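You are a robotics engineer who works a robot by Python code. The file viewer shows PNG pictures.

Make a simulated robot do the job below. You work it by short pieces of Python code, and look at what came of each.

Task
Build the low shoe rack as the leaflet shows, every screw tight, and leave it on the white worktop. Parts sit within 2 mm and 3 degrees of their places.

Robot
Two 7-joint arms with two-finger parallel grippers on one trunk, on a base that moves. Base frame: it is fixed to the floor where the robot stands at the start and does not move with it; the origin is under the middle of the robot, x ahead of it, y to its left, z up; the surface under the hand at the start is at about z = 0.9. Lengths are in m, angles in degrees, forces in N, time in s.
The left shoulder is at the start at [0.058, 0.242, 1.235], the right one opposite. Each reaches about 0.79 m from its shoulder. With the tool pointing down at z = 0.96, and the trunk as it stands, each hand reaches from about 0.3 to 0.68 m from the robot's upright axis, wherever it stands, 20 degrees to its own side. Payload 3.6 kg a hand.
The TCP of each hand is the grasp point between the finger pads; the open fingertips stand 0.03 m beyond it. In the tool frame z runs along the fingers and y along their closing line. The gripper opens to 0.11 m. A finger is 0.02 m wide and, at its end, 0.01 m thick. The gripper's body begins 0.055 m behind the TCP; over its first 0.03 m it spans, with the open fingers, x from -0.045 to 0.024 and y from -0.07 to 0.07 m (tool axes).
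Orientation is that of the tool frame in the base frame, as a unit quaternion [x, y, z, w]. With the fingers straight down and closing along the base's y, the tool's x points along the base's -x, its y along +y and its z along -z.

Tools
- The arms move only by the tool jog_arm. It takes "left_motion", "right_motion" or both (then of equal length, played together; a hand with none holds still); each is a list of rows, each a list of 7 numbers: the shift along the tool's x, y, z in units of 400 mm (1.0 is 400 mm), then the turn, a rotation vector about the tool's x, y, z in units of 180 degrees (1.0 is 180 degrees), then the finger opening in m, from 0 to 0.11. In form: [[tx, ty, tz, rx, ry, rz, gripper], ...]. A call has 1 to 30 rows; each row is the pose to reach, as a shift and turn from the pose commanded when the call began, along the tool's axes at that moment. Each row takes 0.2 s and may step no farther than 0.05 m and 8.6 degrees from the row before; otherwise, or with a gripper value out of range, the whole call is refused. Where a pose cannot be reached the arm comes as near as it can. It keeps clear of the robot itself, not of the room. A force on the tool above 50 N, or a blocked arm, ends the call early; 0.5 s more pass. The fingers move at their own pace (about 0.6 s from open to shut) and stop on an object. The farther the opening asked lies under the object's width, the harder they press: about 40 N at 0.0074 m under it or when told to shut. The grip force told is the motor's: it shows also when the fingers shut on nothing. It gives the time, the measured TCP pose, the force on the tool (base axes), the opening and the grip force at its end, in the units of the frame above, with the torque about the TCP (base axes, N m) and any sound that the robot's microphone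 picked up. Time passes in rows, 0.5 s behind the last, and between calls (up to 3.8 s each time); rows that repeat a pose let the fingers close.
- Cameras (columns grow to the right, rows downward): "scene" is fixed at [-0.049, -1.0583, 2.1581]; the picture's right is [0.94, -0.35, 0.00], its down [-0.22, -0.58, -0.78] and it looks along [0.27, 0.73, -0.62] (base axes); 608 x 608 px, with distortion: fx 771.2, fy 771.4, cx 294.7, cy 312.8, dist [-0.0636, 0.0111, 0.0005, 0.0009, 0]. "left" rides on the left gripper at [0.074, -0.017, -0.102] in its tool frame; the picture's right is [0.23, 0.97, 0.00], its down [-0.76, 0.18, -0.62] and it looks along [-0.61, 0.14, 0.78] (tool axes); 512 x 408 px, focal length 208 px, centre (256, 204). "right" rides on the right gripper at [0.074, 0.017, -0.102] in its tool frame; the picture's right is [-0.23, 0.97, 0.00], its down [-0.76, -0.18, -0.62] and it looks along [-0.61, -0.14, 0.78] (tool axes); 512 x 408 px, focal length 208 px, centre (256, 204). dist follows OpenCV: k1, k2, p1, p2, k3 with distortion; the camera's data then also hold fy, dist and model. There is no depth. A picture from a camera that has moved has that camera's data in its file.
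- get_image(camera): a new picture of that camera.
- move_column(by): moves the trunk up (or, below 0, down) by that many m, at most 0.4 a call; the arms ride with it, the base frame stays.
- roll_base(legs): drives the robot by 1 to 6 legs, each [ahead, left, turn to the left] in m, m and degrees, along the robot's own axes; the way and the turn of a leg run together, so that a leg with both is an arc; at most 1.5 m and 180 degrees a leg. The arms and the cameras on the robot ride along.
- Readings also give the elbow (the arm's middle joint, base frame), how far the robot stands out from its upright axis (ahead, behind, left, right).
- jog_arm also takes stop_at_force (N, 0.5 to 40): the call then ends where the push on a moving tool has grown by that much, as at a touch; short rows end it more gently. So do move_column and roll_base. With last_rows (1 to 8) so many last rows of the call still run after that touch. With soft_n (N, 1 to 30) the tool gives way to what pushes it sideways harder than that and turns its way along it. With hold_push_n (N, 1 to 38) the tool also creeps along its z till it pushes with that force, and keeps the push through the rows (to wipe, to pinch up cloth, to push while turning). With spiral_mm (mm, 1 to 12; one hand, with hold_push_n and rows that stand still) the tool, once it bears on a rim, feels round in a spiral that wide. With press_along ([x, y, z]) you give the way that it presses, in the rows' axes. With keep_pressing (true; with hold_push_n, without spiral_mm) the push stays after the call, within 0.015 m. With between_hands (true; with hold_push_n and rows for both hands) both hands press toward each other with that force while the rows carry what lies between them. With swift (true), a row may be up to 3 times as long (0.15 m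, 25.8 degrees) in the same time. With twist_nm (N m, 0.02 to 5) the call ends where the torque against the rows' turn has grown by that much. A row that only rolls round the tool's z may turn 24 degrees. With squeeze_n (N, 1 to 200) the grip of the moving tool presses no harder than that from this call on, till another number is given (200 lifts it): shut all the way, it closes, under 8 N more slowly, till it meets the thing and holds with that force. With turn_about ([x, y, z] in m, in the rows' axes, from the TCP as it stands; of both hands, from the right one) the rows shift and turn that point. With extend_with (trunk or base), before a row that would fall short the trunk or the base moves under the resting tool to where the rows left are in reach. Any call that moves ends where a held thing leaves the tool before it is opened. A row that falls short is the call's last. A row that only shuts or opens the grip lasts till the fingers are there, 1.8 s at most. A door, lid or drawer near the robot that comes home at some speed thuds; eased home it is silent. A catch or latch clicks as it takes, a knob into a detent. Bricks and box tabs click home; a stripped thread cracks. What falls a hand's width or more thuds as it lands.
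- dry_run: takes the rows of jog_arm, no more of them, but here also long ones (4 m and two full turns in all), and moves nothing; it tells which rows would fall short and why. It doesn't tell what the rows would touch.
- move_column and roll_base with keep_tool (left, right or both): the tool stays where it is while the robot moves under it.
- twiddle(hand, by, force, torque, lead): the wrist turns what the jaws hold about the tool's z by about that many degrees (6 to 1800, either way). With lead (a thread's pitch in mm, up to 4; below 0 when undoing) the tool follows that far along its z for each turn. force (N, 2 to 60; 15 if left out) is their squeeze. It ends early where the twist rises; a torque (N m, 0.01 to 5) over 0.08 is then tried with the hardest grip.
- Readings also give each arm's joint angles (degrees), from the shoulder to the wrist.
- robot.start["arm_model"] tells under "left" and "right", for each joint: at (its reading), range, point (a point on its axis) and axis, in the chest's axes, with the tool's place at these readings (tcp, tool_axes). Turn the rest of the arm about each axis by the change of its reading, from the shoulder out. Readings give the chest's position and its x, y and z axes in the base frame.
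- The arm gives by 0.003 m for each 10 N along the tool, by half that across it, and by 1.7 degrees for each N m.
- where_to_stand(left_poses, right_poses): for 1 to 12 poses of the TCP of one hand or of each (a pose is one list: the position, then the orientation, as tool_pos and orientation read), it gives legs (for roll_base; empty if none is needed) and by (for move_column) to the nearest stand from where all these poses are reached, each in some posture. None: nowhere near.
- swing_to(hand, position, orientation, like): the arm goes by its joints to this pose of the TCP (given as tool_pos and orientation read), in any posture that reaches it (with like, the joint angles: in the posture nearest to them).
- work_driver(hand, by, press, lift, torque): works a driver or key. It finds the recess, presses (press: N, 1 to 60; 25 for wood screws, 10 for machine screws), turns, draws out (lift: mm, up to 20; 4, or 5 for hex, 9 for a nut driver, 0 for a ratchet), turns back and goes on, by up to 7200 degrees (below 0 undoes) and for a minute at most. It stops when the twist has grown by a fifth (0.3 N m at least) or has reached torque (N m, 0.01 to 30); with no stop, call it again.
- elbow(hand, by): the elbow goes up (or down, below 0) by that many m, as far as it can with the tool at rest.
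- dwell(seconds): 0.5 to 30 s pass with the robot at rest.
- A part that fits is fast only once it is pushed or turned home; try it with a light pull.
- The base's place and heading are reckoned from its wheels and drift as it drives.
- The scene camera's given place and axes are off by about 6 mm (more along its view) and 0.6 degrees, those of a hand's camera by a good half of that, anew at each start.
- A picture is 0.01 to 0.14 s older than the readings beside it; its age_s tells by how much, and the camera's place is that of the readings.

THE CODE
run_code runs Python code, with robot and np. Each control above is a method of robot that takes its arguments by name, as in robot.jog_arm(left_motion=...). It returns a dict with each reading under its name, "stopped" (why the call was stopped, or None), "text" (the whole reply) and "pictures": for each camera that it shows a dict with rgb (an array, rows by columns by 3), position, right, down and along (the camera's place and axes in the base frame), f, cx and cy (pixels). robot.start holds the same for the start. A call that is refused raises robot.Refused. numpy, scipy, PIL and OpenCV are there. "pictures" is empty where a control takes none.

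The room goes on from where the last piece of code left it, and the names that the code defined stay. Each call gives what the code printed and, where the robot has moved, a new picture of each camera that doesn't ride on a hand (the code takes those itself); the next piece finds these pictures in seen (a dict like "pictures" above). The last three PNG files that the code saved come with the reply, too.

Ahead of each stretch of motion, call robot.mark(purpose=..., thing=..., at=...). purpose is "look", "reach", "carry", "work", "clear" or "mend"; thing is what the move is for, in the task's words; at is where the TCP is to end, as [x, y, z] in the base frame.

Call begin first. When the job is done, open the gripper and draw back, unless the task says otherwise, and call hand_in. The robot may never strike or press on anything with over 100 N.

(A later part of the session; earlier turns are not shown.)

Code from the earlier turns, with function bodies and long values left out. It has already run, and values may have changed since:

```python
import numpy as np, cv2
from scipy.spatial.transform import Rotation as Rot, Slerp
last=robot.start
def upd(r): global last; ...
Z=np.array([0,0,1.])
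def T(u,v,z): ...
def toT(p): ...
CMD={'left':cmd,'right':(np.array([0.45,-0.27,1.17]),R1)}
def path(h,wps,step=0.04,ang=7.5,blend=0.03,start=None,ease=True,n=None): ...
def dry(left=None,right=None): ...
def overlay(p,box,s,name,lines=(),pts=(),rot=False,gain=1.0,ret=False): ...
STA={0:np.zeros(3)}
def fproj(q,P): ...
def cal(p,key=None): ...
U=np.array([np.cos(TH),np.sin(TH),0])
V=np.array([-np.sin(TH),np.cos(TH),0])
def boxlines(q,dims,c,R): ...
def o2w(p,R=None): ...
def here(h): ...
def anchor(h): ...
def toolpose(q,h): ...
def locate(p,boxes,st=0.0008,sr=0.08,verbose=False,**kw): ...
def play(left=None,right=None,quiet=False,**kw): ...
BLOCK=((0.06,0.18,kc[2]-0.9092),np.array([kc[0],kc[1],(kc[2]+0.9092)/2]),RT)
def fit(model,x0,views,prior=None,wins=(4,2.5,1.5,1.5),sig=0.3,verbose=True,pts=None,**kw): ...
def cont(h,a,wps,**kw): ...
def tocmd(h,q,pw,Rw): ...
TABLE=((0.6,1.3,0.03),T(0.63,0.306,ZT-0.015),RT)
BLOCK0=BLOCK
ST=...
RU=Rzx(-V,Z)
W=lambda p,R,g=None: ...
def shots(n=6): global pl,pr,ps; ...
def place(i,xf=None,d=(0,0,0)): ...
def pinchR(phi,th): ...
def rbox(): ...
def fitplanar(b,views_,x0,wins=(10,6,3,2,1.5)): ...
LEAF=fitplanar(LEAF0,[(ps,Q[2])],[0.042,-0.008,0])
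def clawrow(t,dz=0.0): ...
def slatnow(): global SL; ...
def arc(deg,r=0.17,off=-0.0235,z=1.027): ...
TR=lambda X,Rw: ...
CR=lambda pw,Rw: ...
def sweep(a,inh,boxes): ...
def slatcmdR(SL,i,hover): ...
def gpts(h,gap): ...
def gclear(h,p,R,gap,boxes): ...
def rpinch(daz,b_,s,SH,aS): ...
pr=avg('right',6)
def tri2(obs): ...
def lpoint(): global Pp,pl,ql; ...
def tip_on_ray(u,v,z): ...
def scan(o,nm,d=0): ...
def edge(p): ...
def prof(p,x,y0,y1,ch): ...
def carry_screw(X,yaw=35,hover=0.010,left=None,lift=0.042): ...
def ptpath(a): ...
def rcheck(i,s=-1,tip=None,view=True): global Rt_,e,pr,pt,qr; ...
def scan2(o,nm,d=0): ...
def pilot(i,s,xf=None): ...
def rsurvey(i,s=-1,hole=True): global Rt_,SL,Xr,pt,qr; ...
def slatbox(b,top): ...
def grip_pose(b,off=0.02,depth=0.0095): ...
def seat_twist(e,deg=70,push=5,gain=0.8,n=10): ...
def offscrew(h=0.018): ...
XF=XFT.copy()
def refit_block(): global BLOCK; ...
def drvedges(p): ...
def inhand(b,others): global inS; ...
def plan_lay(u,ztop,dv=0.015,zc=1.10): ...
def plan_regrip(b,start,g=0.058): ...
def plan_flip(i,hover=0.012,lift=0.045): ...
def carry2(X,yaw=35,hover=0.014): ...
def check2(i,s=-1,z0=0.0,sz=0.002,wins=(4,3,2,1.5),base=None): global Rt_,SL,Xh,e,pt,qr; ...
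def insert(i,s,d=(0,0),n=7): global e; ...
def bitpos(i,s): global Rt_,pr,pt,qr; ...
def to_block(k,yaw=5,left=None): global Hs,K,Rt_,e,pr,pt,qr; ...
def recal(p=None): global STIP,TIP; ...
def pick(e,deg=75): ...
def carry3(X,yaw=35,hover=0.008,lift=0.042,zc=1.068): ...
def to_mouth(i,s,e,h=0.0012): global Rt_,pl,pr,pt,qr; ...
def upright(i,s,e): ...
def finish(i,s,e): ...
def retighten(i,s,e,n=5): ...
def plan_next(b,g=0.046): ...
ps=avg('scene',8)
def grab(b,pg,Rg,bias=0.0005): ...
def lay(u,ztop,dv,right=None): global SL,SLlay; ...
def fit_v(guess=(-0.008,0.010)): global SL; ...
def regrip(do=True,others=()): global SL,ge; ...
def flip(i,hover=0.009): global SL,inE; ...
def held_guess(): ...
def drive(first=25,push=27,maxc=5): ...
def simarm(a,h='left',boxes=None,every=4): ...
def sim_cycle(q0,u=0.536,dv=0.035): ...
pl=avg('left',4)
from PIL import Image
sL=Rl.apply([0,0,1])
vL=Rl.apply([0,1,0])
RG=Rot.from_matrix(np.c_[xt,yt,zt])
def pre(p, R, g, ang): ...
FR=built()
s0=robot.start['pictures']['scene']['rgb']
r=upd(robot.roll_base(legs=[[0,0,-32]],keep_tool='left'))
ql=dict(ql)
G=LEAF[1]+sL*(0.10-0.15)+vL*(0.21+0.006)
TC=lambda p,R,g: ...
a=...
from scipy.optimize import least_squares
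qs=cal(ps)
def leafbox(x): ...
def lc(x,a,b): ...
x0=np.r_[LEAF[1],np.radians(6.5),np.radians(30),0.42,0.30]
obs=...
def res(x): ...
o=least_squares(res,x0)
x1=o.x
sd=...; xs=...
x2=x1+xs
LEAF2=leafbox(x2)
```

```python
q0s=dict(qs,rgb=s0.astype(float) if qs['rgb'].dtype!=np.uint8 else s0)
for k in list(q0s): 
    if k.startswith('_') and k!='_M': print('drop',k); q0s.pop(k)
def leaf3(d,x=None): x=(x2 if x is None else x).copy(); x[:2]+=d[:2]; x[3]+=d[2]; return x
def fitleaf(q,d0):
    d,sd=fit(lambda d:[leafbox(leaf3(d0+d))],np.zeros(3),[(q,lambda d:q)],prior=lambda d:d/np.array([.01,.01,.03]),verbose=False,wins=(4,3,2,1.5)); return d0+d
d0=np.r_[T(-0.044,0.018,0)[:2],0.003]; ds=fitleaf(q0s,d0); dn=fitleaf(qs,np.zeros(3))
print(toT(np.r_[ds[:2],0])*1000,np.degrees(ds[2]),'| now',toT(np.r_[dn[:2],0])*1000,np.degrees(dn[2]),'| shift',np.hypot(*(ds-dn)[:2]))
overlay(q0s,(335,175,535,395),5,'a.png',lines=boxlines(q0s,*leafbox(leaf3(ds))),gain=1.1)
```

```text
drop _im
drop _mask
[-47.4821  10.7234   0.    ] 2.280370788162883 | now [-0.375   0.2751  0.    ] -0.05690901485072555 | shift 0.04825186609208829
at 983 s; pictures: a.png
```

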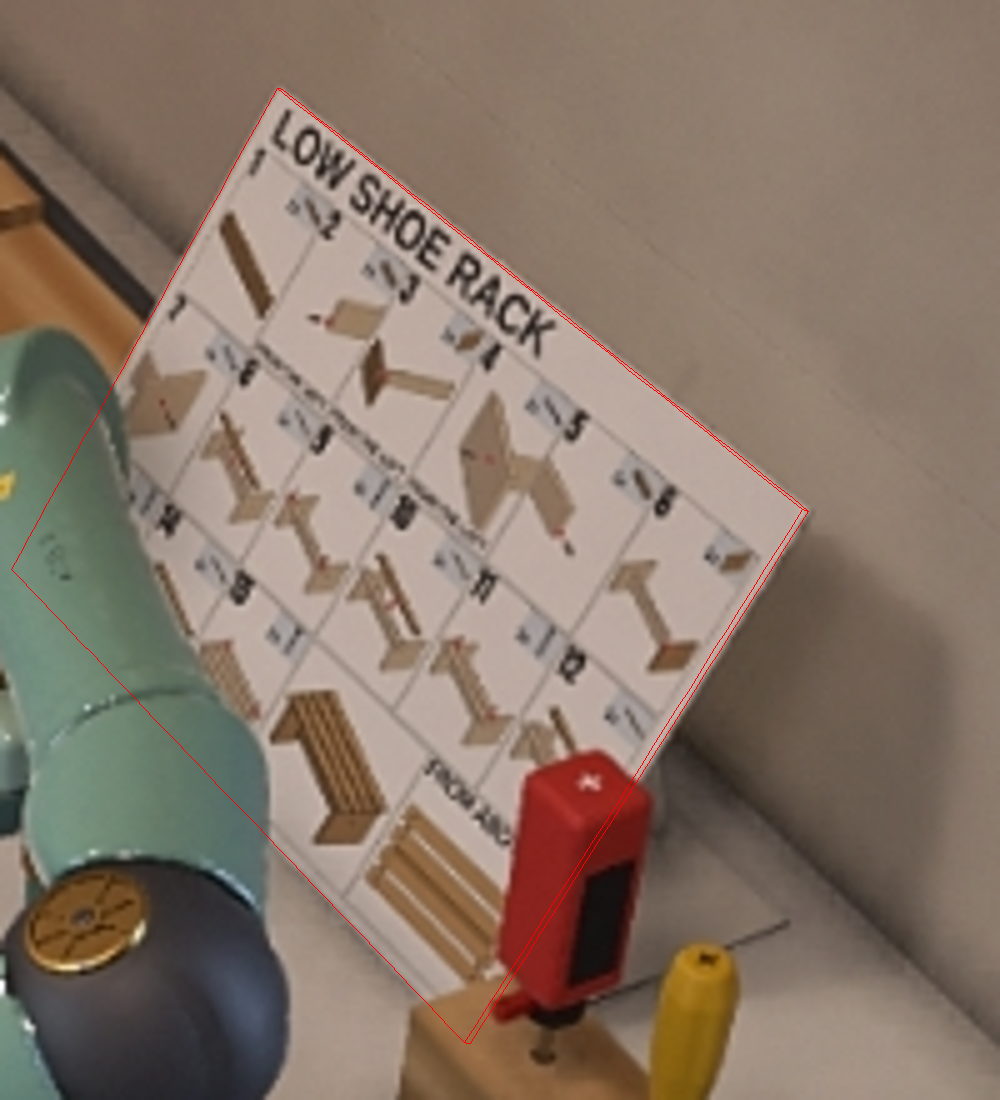

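```python
Rl=LEAF2[2]; nL=-Rl.apply([1,0,0]); sL=Rl.apply([0,0,1]); vL=Rl.apply([0,1,0])
RG=Rot.from_matrix(np.c_[sL,np.cross(-vL,sL),-vL])
G=LEAF2[1]+sL*(0.105-x2[6]/2)+vL*(x2[5]/2+0.006)+nL*0.0015; print(toT(G))
a=path('left',[TC(G+vL*0.062-U*0.03+Z*0.004,RG,0.036),TC(G+vL*0.042,RG,0.036)],step=0.03,blend=0.015)
r=dry(left=a+[TC(G+vL*0.02,RG,0.036),TC(G,RG,0.036)])
if 'every row is in reach' in r['text']:
    robot.mark(purpose='mend',thing='leaflet (reach its left edge)',at=[float(x) for x in a[-1][0]])
    play(left=a); shots(6)
    ql=locate(pl,[LEAF2]+FR,st=0.006,sr=0.5); ptL,RtL=toolpose(ql,'left'); print('tool - G in grip axes',RG.inv().apply(ptL-G)*1000,np.degrees((RG.inv()*RtL).as_rotvec()))
    overlay(ql,(0,0,512,300),3,'a.png',lines=sum([boxlines(ql,*b) for b in FR+[LEAF2]],[]),gain=1.2)
```

```text
[0.7921 0.3733 0.9974]
every row is in reach
t 985.0 stopped: None
  left [0.7377 0.5087 0.9998] [ 0.628 -0.323  0.386  0.594] F [-0.5, 0.0, 0.5] M [0.01, 0.03, -0.02] gap 0.0357 0.0 q [56.6, 45.1, -46.8, 6.9, -69.8, 129.9, -132.1]
  | left joints allow a turn about the tool's z of: [0.0, 0.0]
left cmd [0.7404 0.5091 0.9974] meas-cmd [-2.7046 -0.3525  2.3677] [-0.2283 -0.081  -0.0476]
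  pose fix [-0.3257 -4.4102 -0.3737] [ 0.1013  0.0082 -0.0773]
tool - G in grip axes [  1.9951   4.2954 -41.7542] [-0.111   0.1738  0.0527]
at 985 s; pictures: scene, a.png
```

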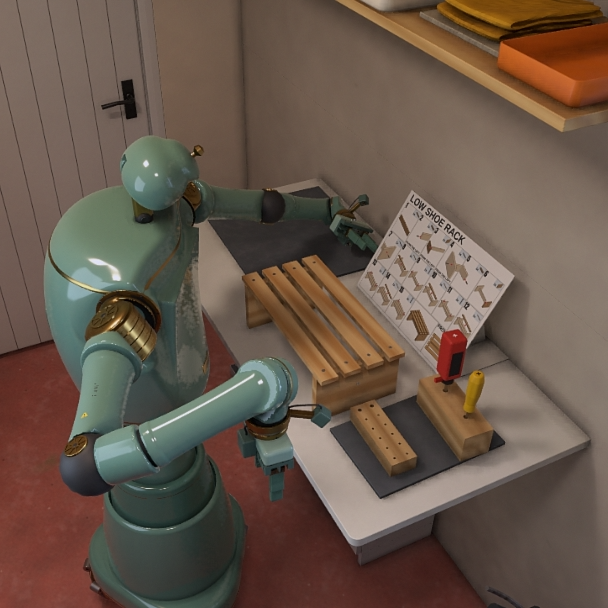

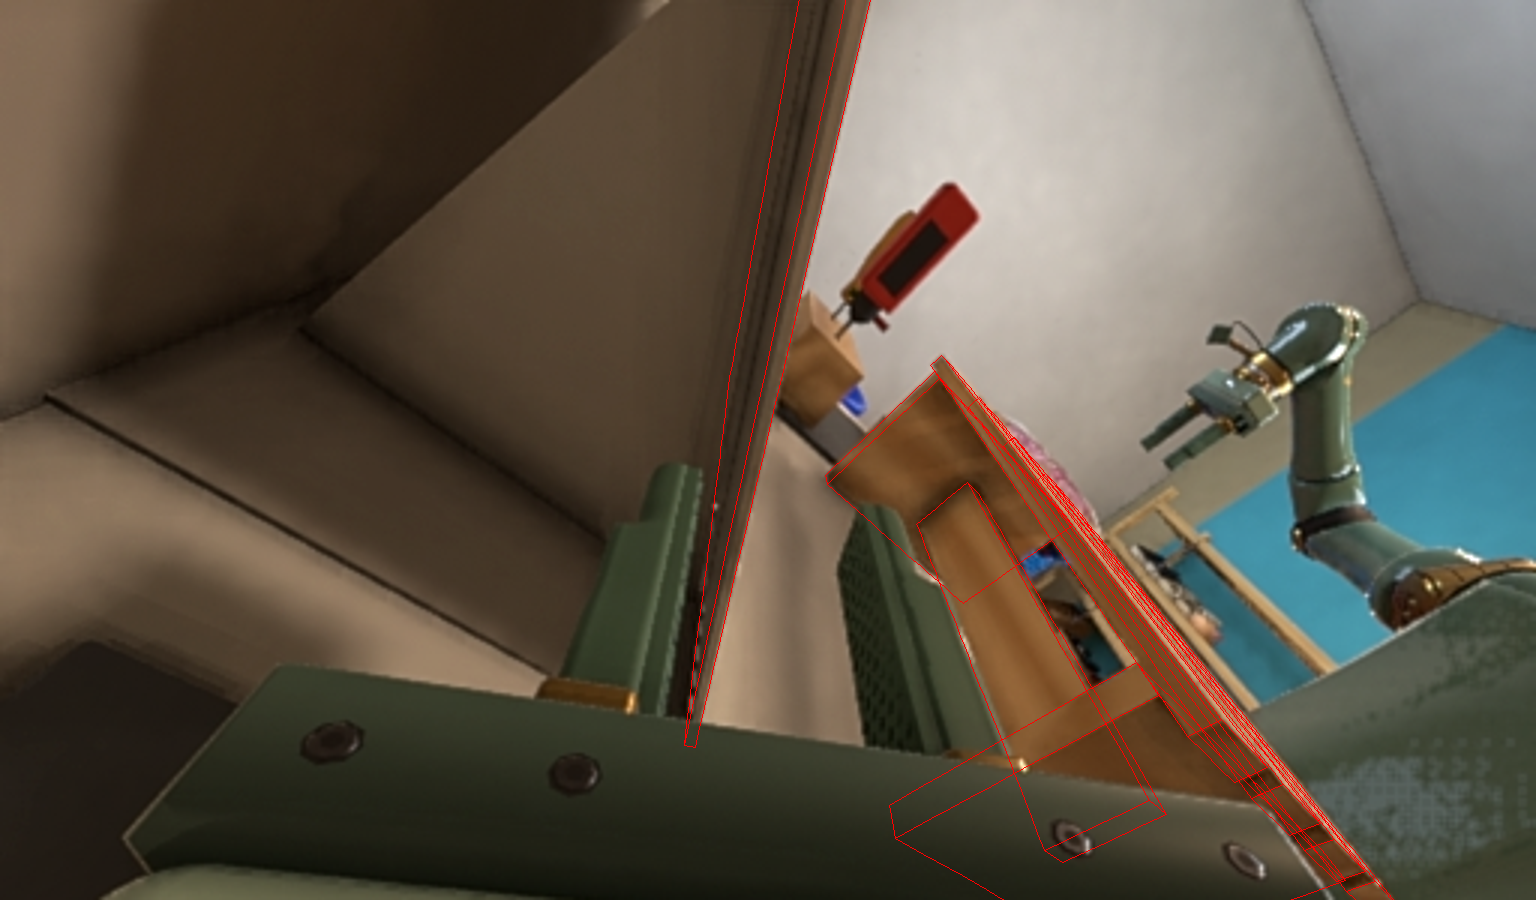

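```python
G2=G+nL*0.001+sL*0.001
a=path('left',[TC(G2,RG,0.03)],step=0.015); r=dry(left=a)
robot.mark(purpose='mend',thing='leaflet (pinch its left edge)',at=[float(x) for x in a[-1][0]])
r=play(left=a,stop_at_force=6) if False else play(left=a)
shots(4); ql=locate(pl,[LEAF2]+FR,st=0.006,sr=0.5); ptL,RtL=toolpose(ql,'left'); eg=RG.inv().apply(ptL-G)*1000; print('tool - G in grip axes',eg,np.degrees((RG.inv()*RtL).as_rotvec()))
if -2<eg[1]<5:
    pc,Rc=CMD['left']; r=play(left=[(pc,Rc,0.012),(pc,Rc,0.0),(pc,Rc,0.0)])
shots(4); overlay(dict(ql,rgb=pl['rgb']),(0,0,512,300),3,'a.png',gain=1.2)
```

```text
every row is in reach
t 986.5 stopped: None
  left [0.7468 0.4702 0.9934] [ 0.63  -0.323  0.385  0.593] F [-0.2, -0.3, -0.2] M [0.01, 0.03, 0.04] gap 0.0299 0.0 q [50.7, 46.4, -41.8, 22.1, -61.0, 112.9, -119.3]
  | left joints allow a turn about the tool's z of: [50.0, -290.0]
left cmd [0.747  0.4678 0.9947] meas-cmd [-0.2132  2.431  -1.3365] [-0.183  -0.0311 -0.0072]
  pose fix [-0.4395 -3.8148  0.0866] [ 0.0646  0.0683 -0.1081]
tool - G in grip axes [-1.4733 -3.0356 -1.7138] [-0.1593 -0.1873  0.0577]
at 987 s; pictures: scene, a.png
```

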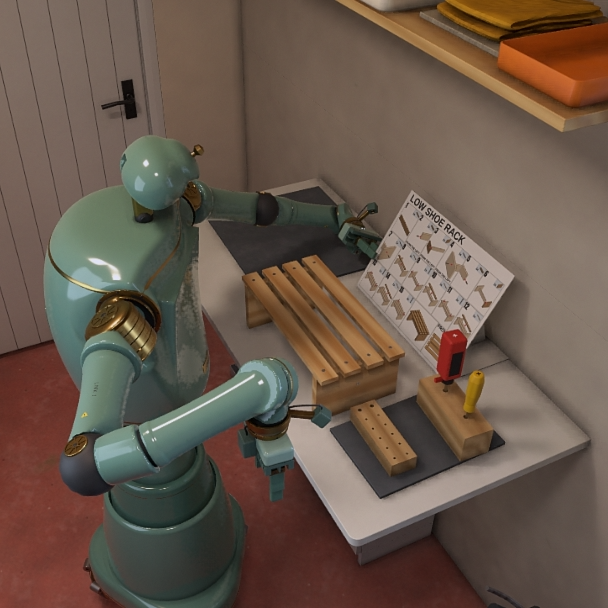

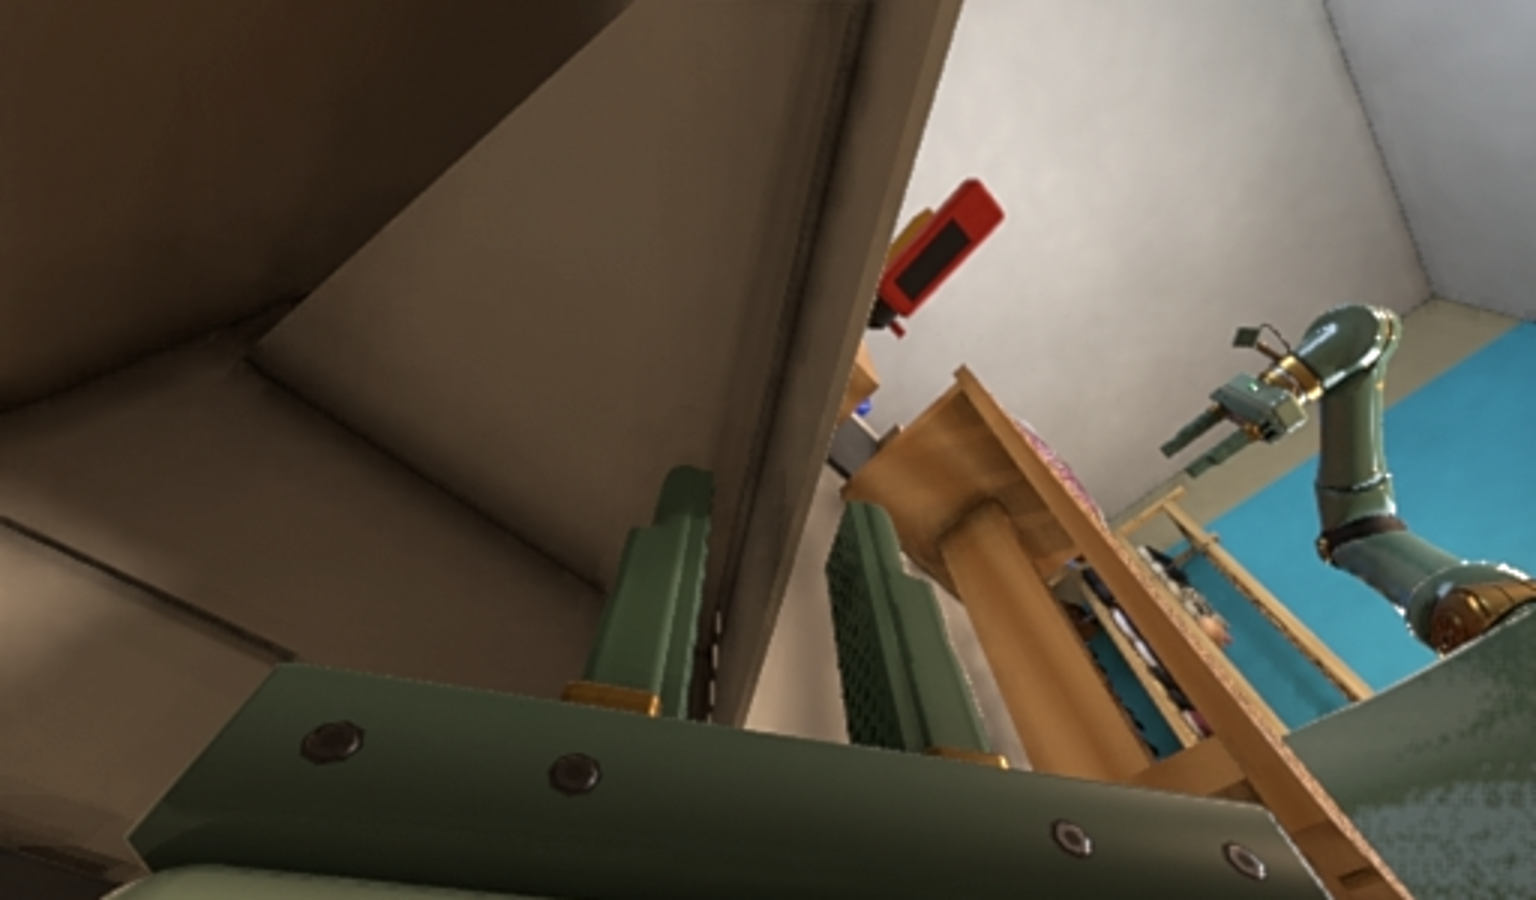

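```python
pc,Rc=CMD['left']; dn_=Rc.apply([0,0.003,0])
r=play(left=[(pc+dn_*0.6,Rc,0.02),(pc+dn_,Rc,0.01),(pc+dn_,Rc,0.0),(pc+dn_,Rc,0.0)])
shots(6); qs=cal(ps); dn=fitleaf(qs,np.zeros(3)); print('leaflet now',toT(np.r_[dn[:2],0])*1000,np.degrees(dn[2]))
overlay(dict(ql,rgb=pl['rgb']),(0,0,512,300),3,'a.png',gain=1.2)
```

```text
t 988.6 stopped: None
  left [0.7439 0.4701 0.9964] [ 0.63  -0.322  0.383  0.593] F [-0.3, 0.5, -0.5] M [-0.07, 0.0, 0.13] gap 0.0024 39.6 q [46.3, 49.1, -39.0, 30.3, -57.6, 106.9, -114.5]
  | left joints allow a turn about the tool's z of: [60.0, -290.0]
left cmd [0.7444 0.4675 0.9962] meas-cmd [-0.5261  2.6032  0.1692] [-0.1531  0.1814 -0.0706]
leaflet now [-1.816   0.2043  0.    ] 0.12520435790178144
at 989 s; pictures: scene, a.png
```

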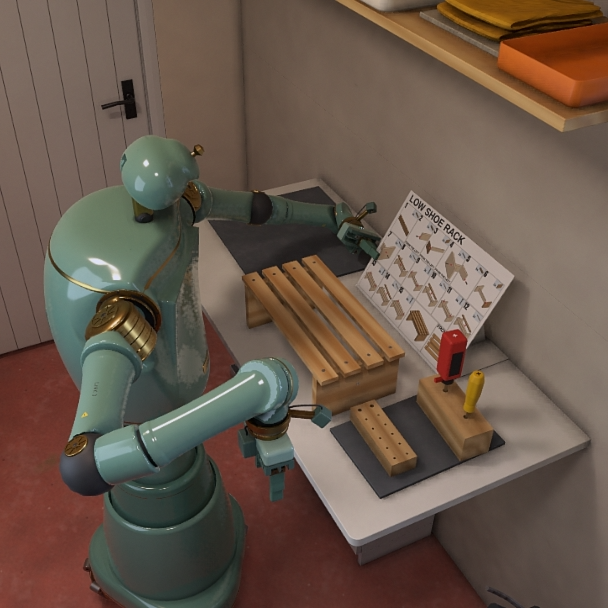

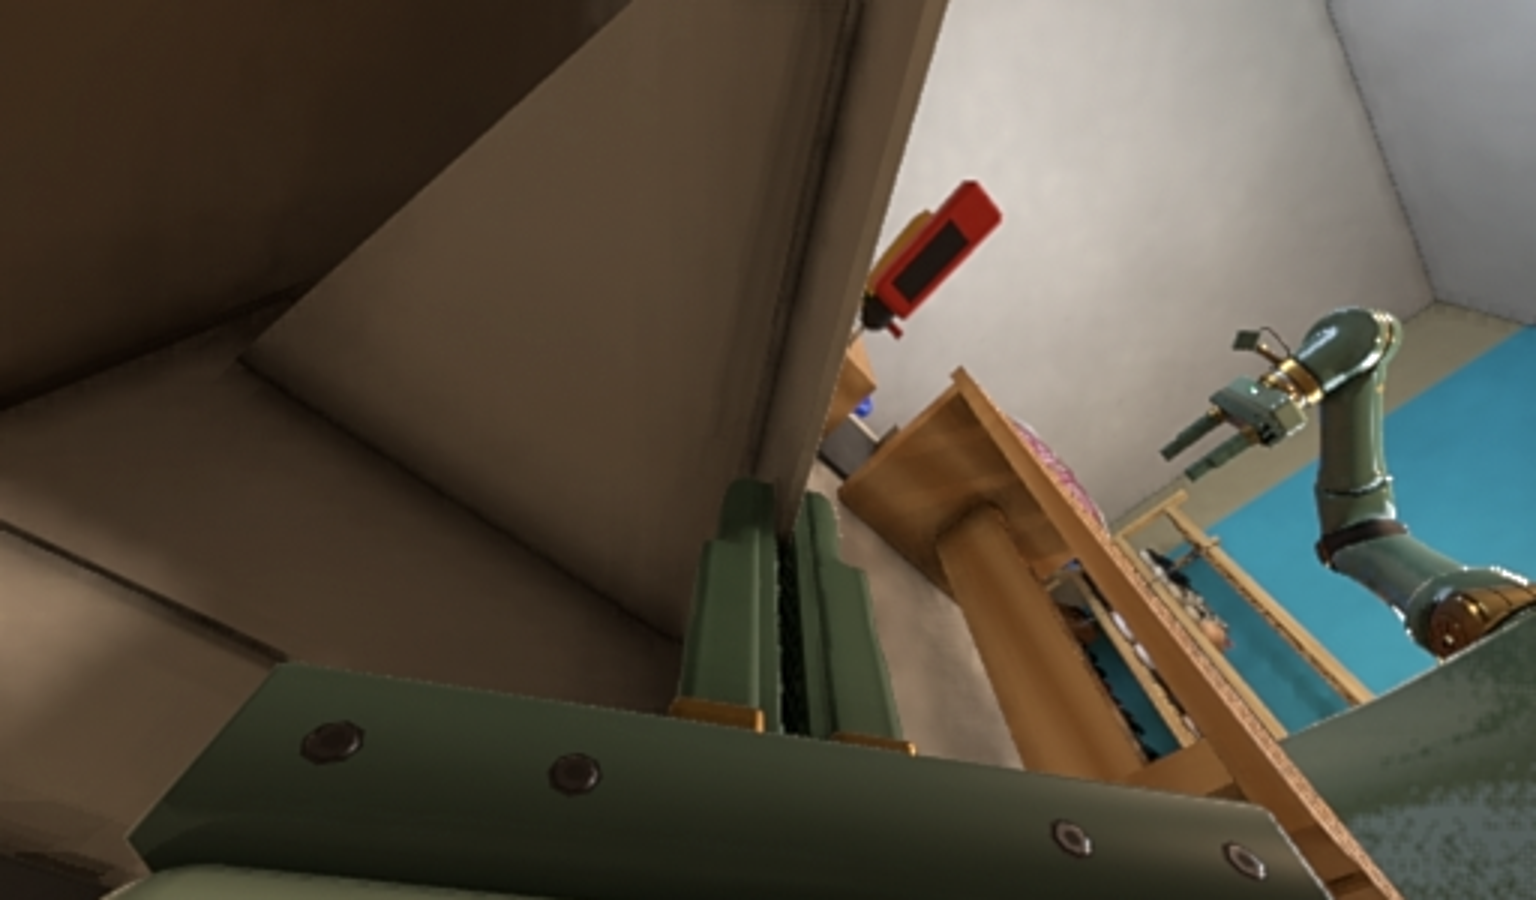

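```python
pc,Rc=CMD['left']; Gc=G; cL=leafbox(leaf3(dn))[1]; dth=(ds[2]-dn[2]); dd=np.r_[(ds-dn)[:2],0]
mv=cL+dd+Rot.from_rotvec([0,0,dth]).apply(Gc-cL)-Gc; print(toT(mv))
ts=[0.08,0.22,0.4,0.6,0.78,0.92,1.0]
a=[(pc+mv*t+Z*0.0005*min(1,3*t),Rot.from_rotvec([0,0,0.75*dth*t])*Rc,0.0) for t in ts]
robot.mark(purpose='mend',thing='leaflet (slide it back to its place)',at=[float(x) for x in a[-1][0]])
r=play(left=a,stop_at_force=14)
shots(6); qs=cal(ps); dn2=fitleaf(qs,ds.copy()); print('leaflet from its start',toT(np.r_[(dn2-ds)[:2],0])*1000,np.degrees(dn2[2]-ds[2]))
overlay(qs,(320,175,535,395),5,'a.png',lines=boxlines(qs,*leafbox(leaf3(ds))),gain=1.1)
```

```text
[-0.0537  0.0097  0.    ]
t 991.2 stopped: None
  left [0.6885 0.4709 0.9972] [ 0.637 -0.312  0.392  0.585] F [0.5, 0.2, 0.4] M [0.09, -0.01, 0.11] gap 0.0024 40.5 q [21.6, 60.4, -27.2, 62.2, -40.8, 85.2, -105.3]
  | left joints allow a turn about the tool's z of: [70.0, -300.0]
left cmd [0.69   0.4708 0.9967] meas-cmd [-1.4647  0.1043  0.4692] [0.1232 0.2225 0.2586]
leaflet from its start [-1.5204 -1.2895  0.    ] -0.5203947095309113
at 991 s; pictures: scene, a.png
```

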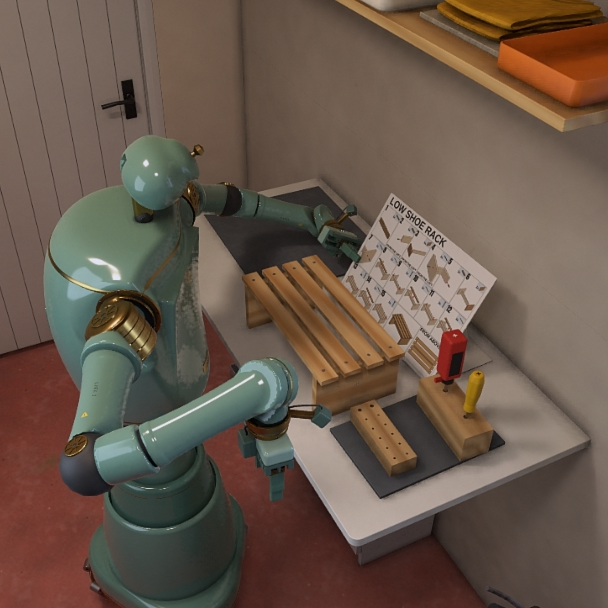

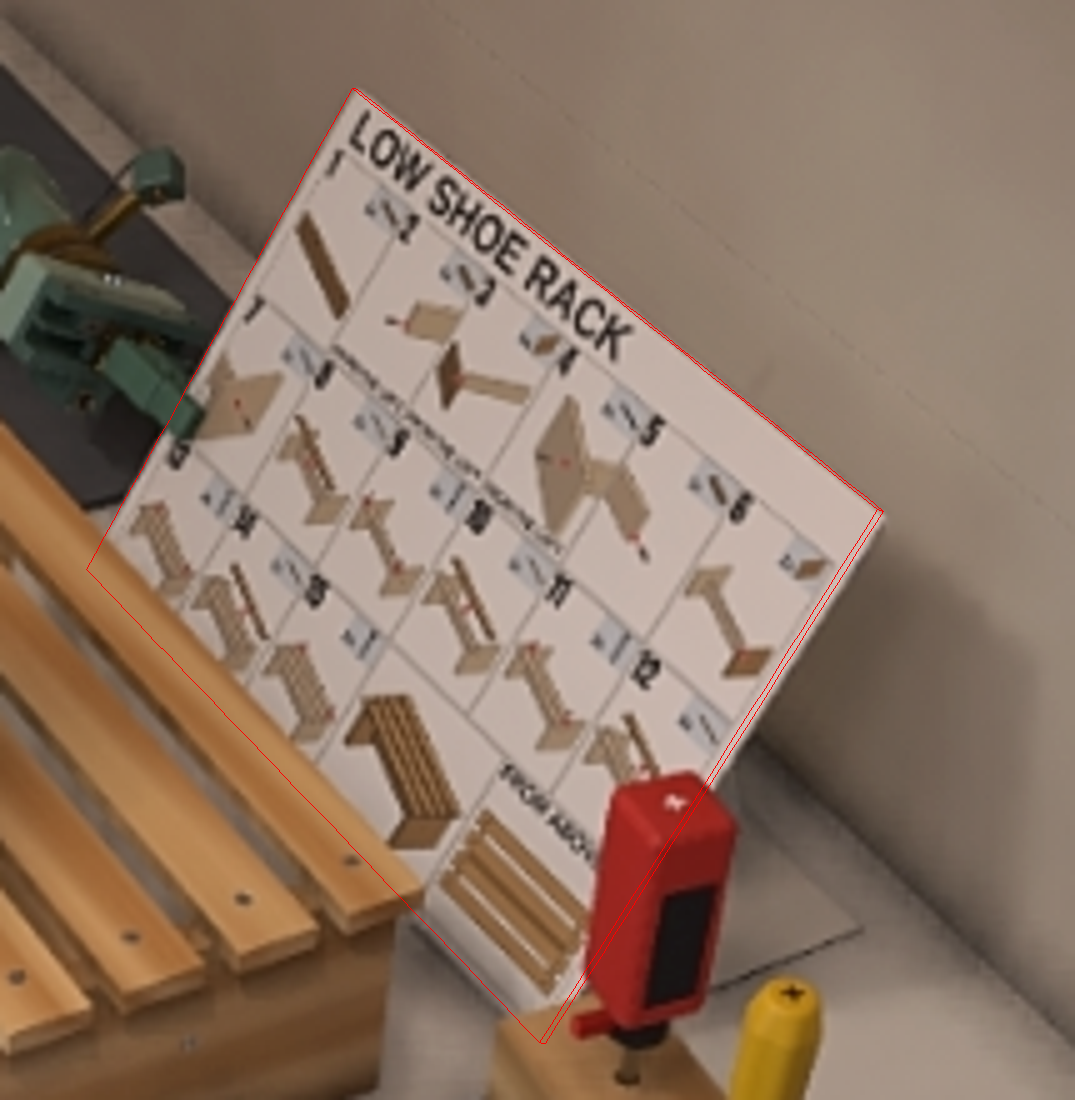

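```python
pc,Rc=CMD['left']; bk=-Rc.apply([0,0,1]); Rend=Rot.from_rotvec(U*np.radians(25))*RU
a=[(pc,Rc,0.02),(pc,Rc,0.036)]
a=cont('left',a,[(pc+bk*0.055,Rc,0.04),W(T(0.60,0.53,1.07),Rend,0.08)],step=0.026,blend=0.012)
print(len(a),np.min([gclear('left',*o2w(p,R),g,FR+[TABLE]) for p,R,g in a],0)); simarm(a,'left',[TABLE,FR[1],FR[6]],every=3)
r=dry(left=a)
if 'every row is in reach' in r['text']:
    robot.mark(purpose='clear',thing='leaflet and shoe rack',at=[float(x) for x in a[-1][0]])
    play(left=a); shots(10)
    qs=cal(ps); dn2=fitleaf(qs,ds.copy()); print('leaflet from its start',toT(np.r_[(dn2-ds)[:2],0])*1000,np.degrees(dn2[2]-ds[2]))
    ql=locate(pl,FR,st=0.006,sr=0.5)
    overlay(ql,(60,0,460,260),4,'a.png',gain=1.25); overlay(qs,(220,220,540,520),4,'b.png',lines=sum([boxlines(qs,*b) for b in FR],[]),gain=1.1)
```

```text
12 [0.165 0.092 0.377 0.162 0.132 0.104 0.078 0.039]
[  23.   60.  -28.   61.  -42.   86. -106.] 0.0 [0.472 0.633 1.105] [0.036 0.099 0.086]
[  22.   62.  -28.   56.  -43.   95. -111.] 0.1 [0.47  0.642 1.113] [0.036 0.1   0.097]
[  -6.   81.  -17.   74.  -27.   87. -124.] 0.1 [0.444 0.701 1.195] [0.08  0.096 0.078]
[ -11.  114.  -47.   93.    7.   87. -166.] 0.1 [0.466 0.673 1.355] [0.127 0.128 0.106]
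[   5.  119.  -62.  100.    4.   81. -168.] 0.0 [0.432 0.684 1.385] [0.147 0.149 0.128]
every row is in reach
t 995.2 stopped: None
  left [0.5373 0.5937 1.0681] [ 0.631 -0.559  0.403  0.356] F [-0.5, -1.0, 0.3] M [-0.01, 0.0, 0.01] gap 0.0795 0.1 q [5.6, 118.1, -62.1, 100.8, 3.7, 79.4, -167.9]
  | left joints allow a turn about the tool's z of: [40.0, -360.0]
left cmd [0.5371 0.5958 1.07  ] meas-cmd [ 0.1903 -2.0798 -1.9   ] [-0.0558 -0.0808  0.1077]
leaflet from its start [-1.8495 -2.5897  0.    ] -0.426374770213073
  pose fix [ 2.5385 -2.7246  1.6347] [ 0.111   0.1044 -0.0851]
at 995 s; pictures: scene, a.png, b.png
```

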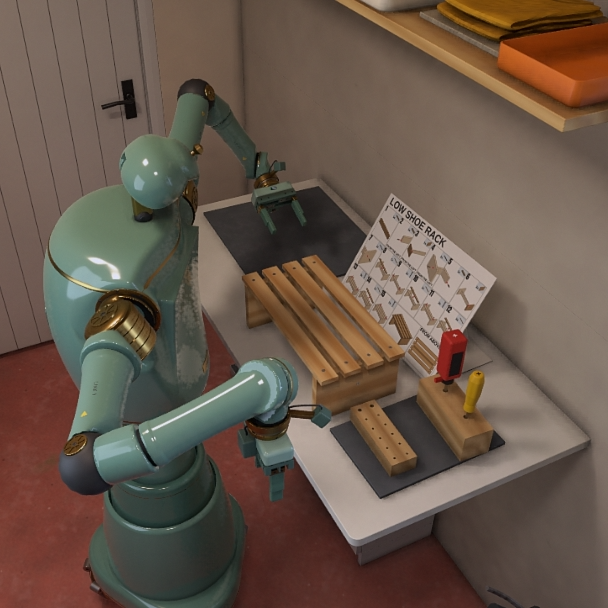

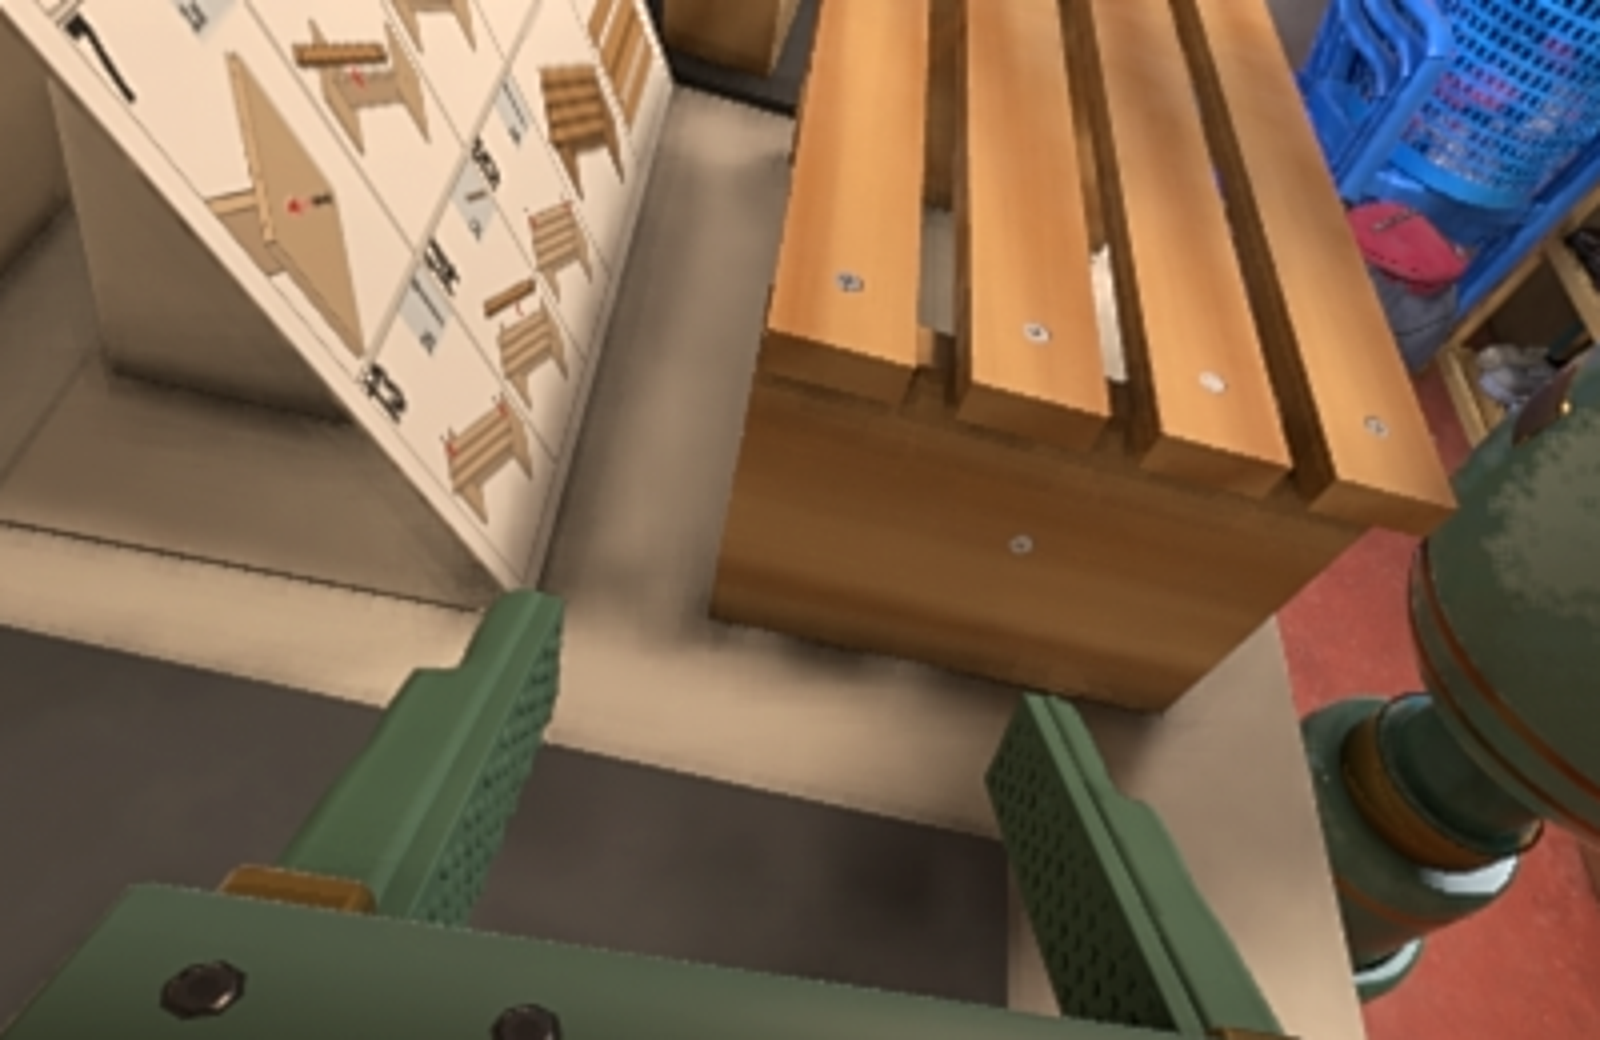

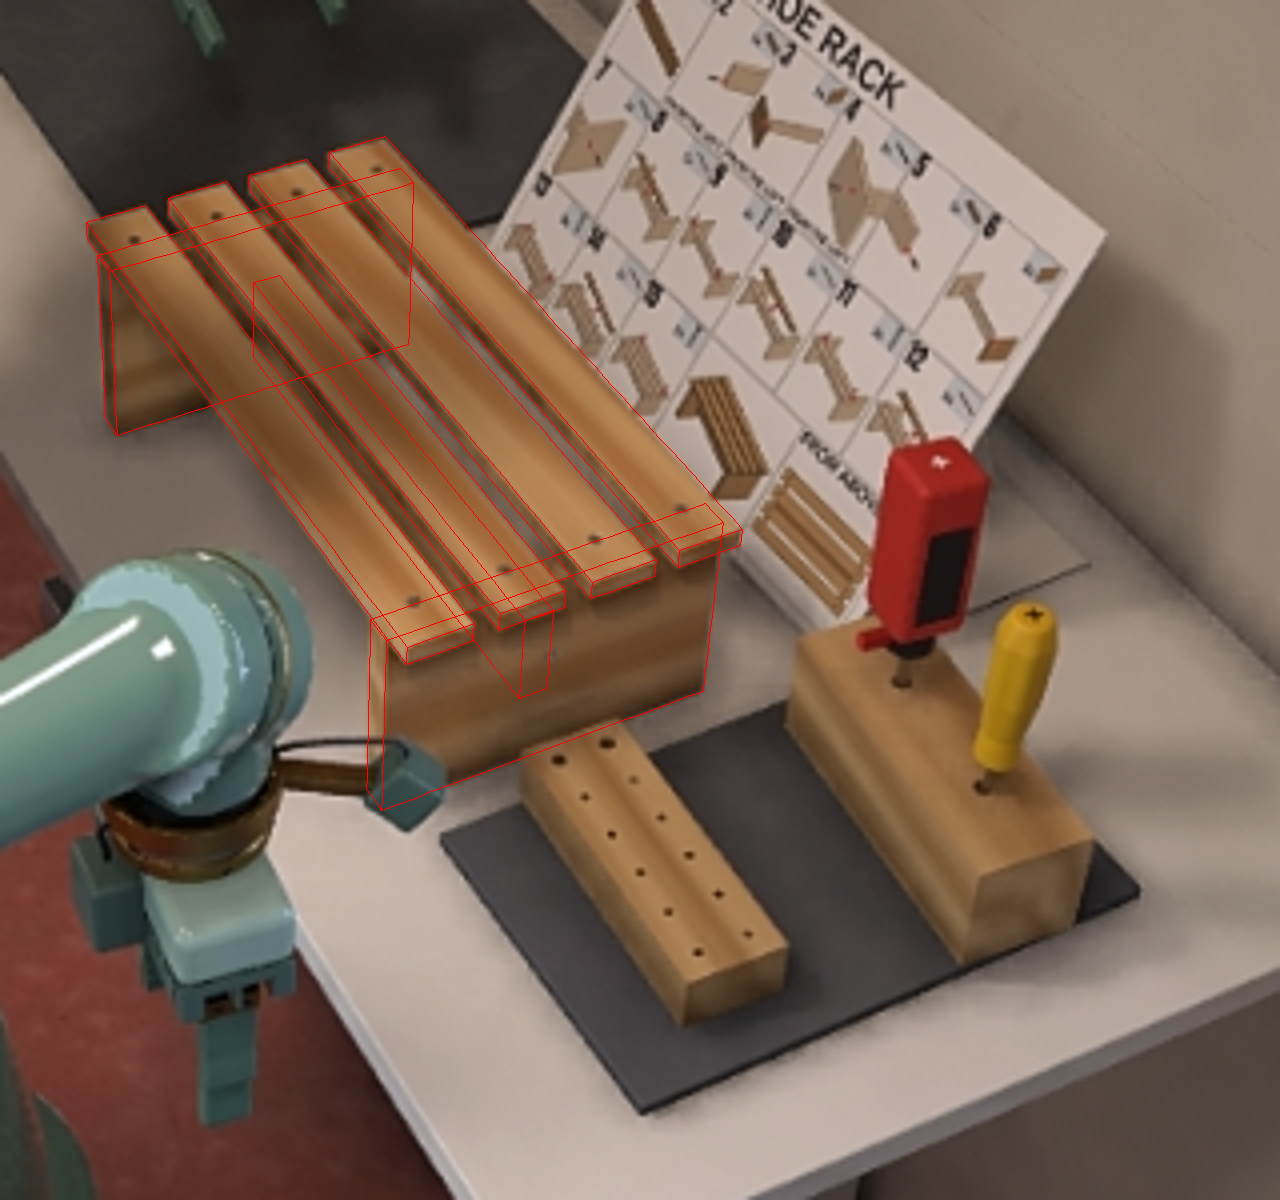

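```python
def parts(x):
    out=list(FR[:3])
    for i in range(4): out.append(place(i,None,(x[3*i],x[3*i+1],x[3*i+2])))
    return out
x,sd=fit(parts,np.zeros(12),[(ql,lambda x:ql),(qs,lambda x:qs)],prior=lambda x:x/np.tile([0.003,0.003,0.01],4),verbose=False,wins=(2,1.5,1.5))
for i in range(4): print('slat',i+1,'du,dv mm',(x[3*i:3*i+2]*1000).round(2),'yaw',np.degrees(x[3*i+2]).round(2),'sd',(sd[3*i:3*i+2]*1000).round(2))
print(XF, [ (b[0],toT(b[1]).round(4),np.degrees((b[2]*FR[0][2].inv()).as_rotvec()).round(2)) for b in FR[1:3]])
A=Image.fromarray(s0).crop((310,300,530,520)).resize((770,770),Image.BICUBIC); B=Image.fromarray(np.clip(ps['rgb'],0,255).astype('uint8')).crop((310,300,530,520)).resize((770,770),Image.BICUBIC)
C=Image.new('RGB',(1540,770)); C.paste(A,(0,0)); C.paste(B,(770,0)); C.save('a.png')
C=Image.new('RGB',(1216,608)); C.paste(Image.fromarray(s0),(0,0)); C.paste(Image.fromarray(np.clip(ps['rgb'],0,255).astype('uint8')),(608,0)); C.save('b.png')
print('block shift',np.linalg.norm(BLOCK[1]-BLOCK0[1]).round(4), 'gaps',last['left_finger_gap'],last['right_finger_gap'],last['left_wrist_force'],last['right_wrist_force'])
```

```text
slat 1 du,dv mm [-0.16 -0.29] yaw -0.1 sd [0.2  0.24]
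slat 2 du,dv mm [-0.81  0.32] yaw -0.02 sd [0.22 0.25]
slat 3 du,dv mm [-0.75 -0.42] yaw -0.21 sd [0.21 0.24]
slat 4 du,dv mm [-0.83 -0.03] yaw -0.29 sd [0.18 0.22]
[ 0.509   0.1649 -0.0082  0.0005  0.0586  0.0094 -0.0007 -0.0001] [((0.13, 0.018, 0.21), array([0.5104, 0.3454, 0.9658]), array([ 0.06, -0.53, -0.  ])), ((0.13, 0.018, 0.21), array([ 0.5076, -0.0156,  0.9658]), array([ 0.06, -0.53, -0.  ]))]
block shift 0.0183 gaps 0.0795 0.0638 [-0.5, -1.0, 0.3] [-0.9, 0.1, -0.2]
at 995 s; pictures: a.png, b.png
```

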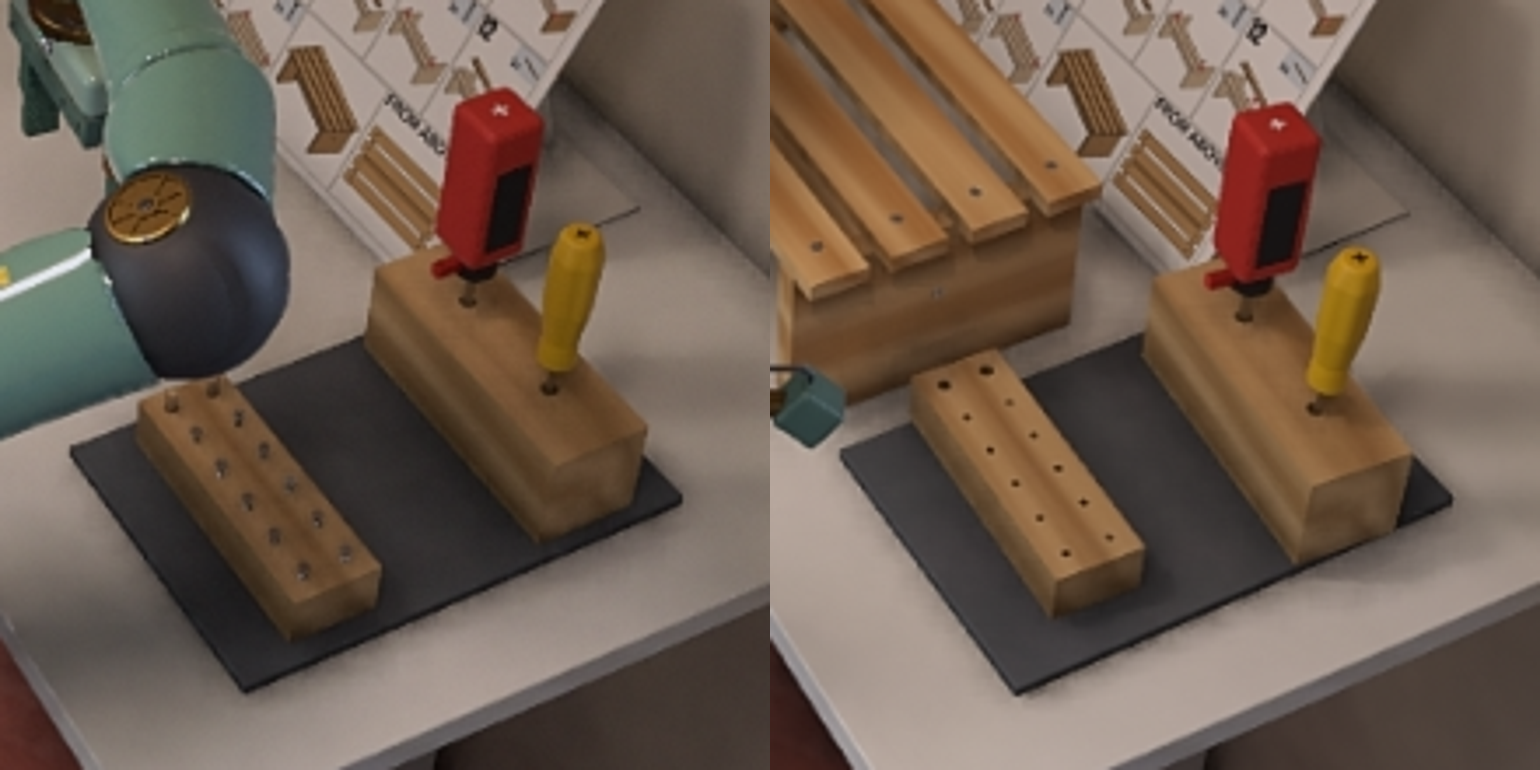

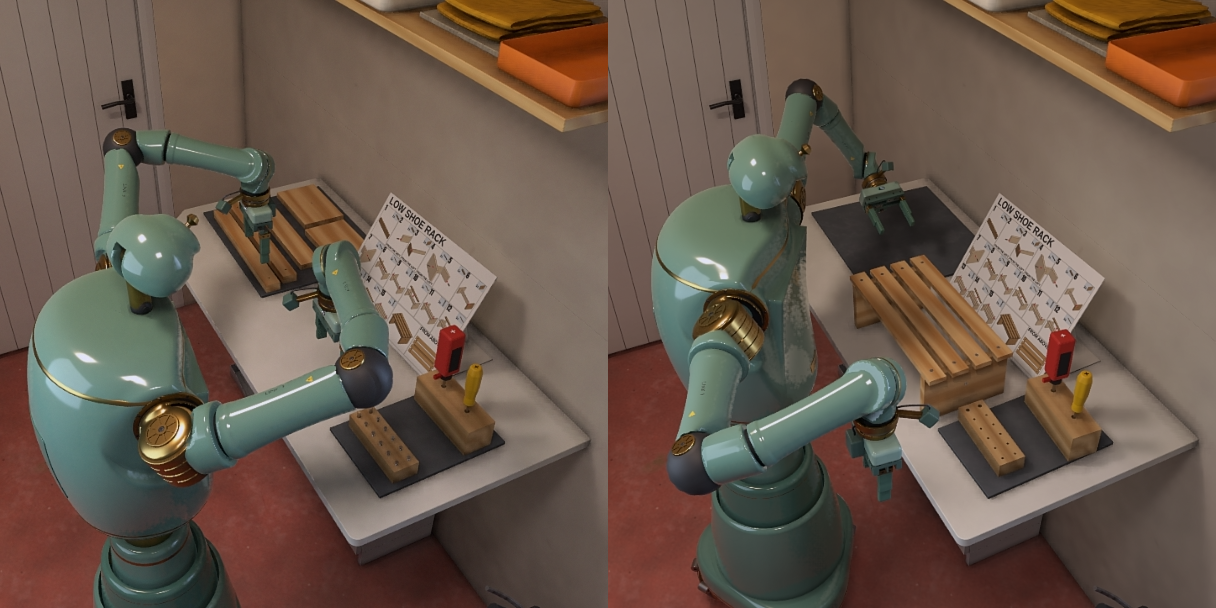

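Request:
hand_in()

```text
Handed in.
```

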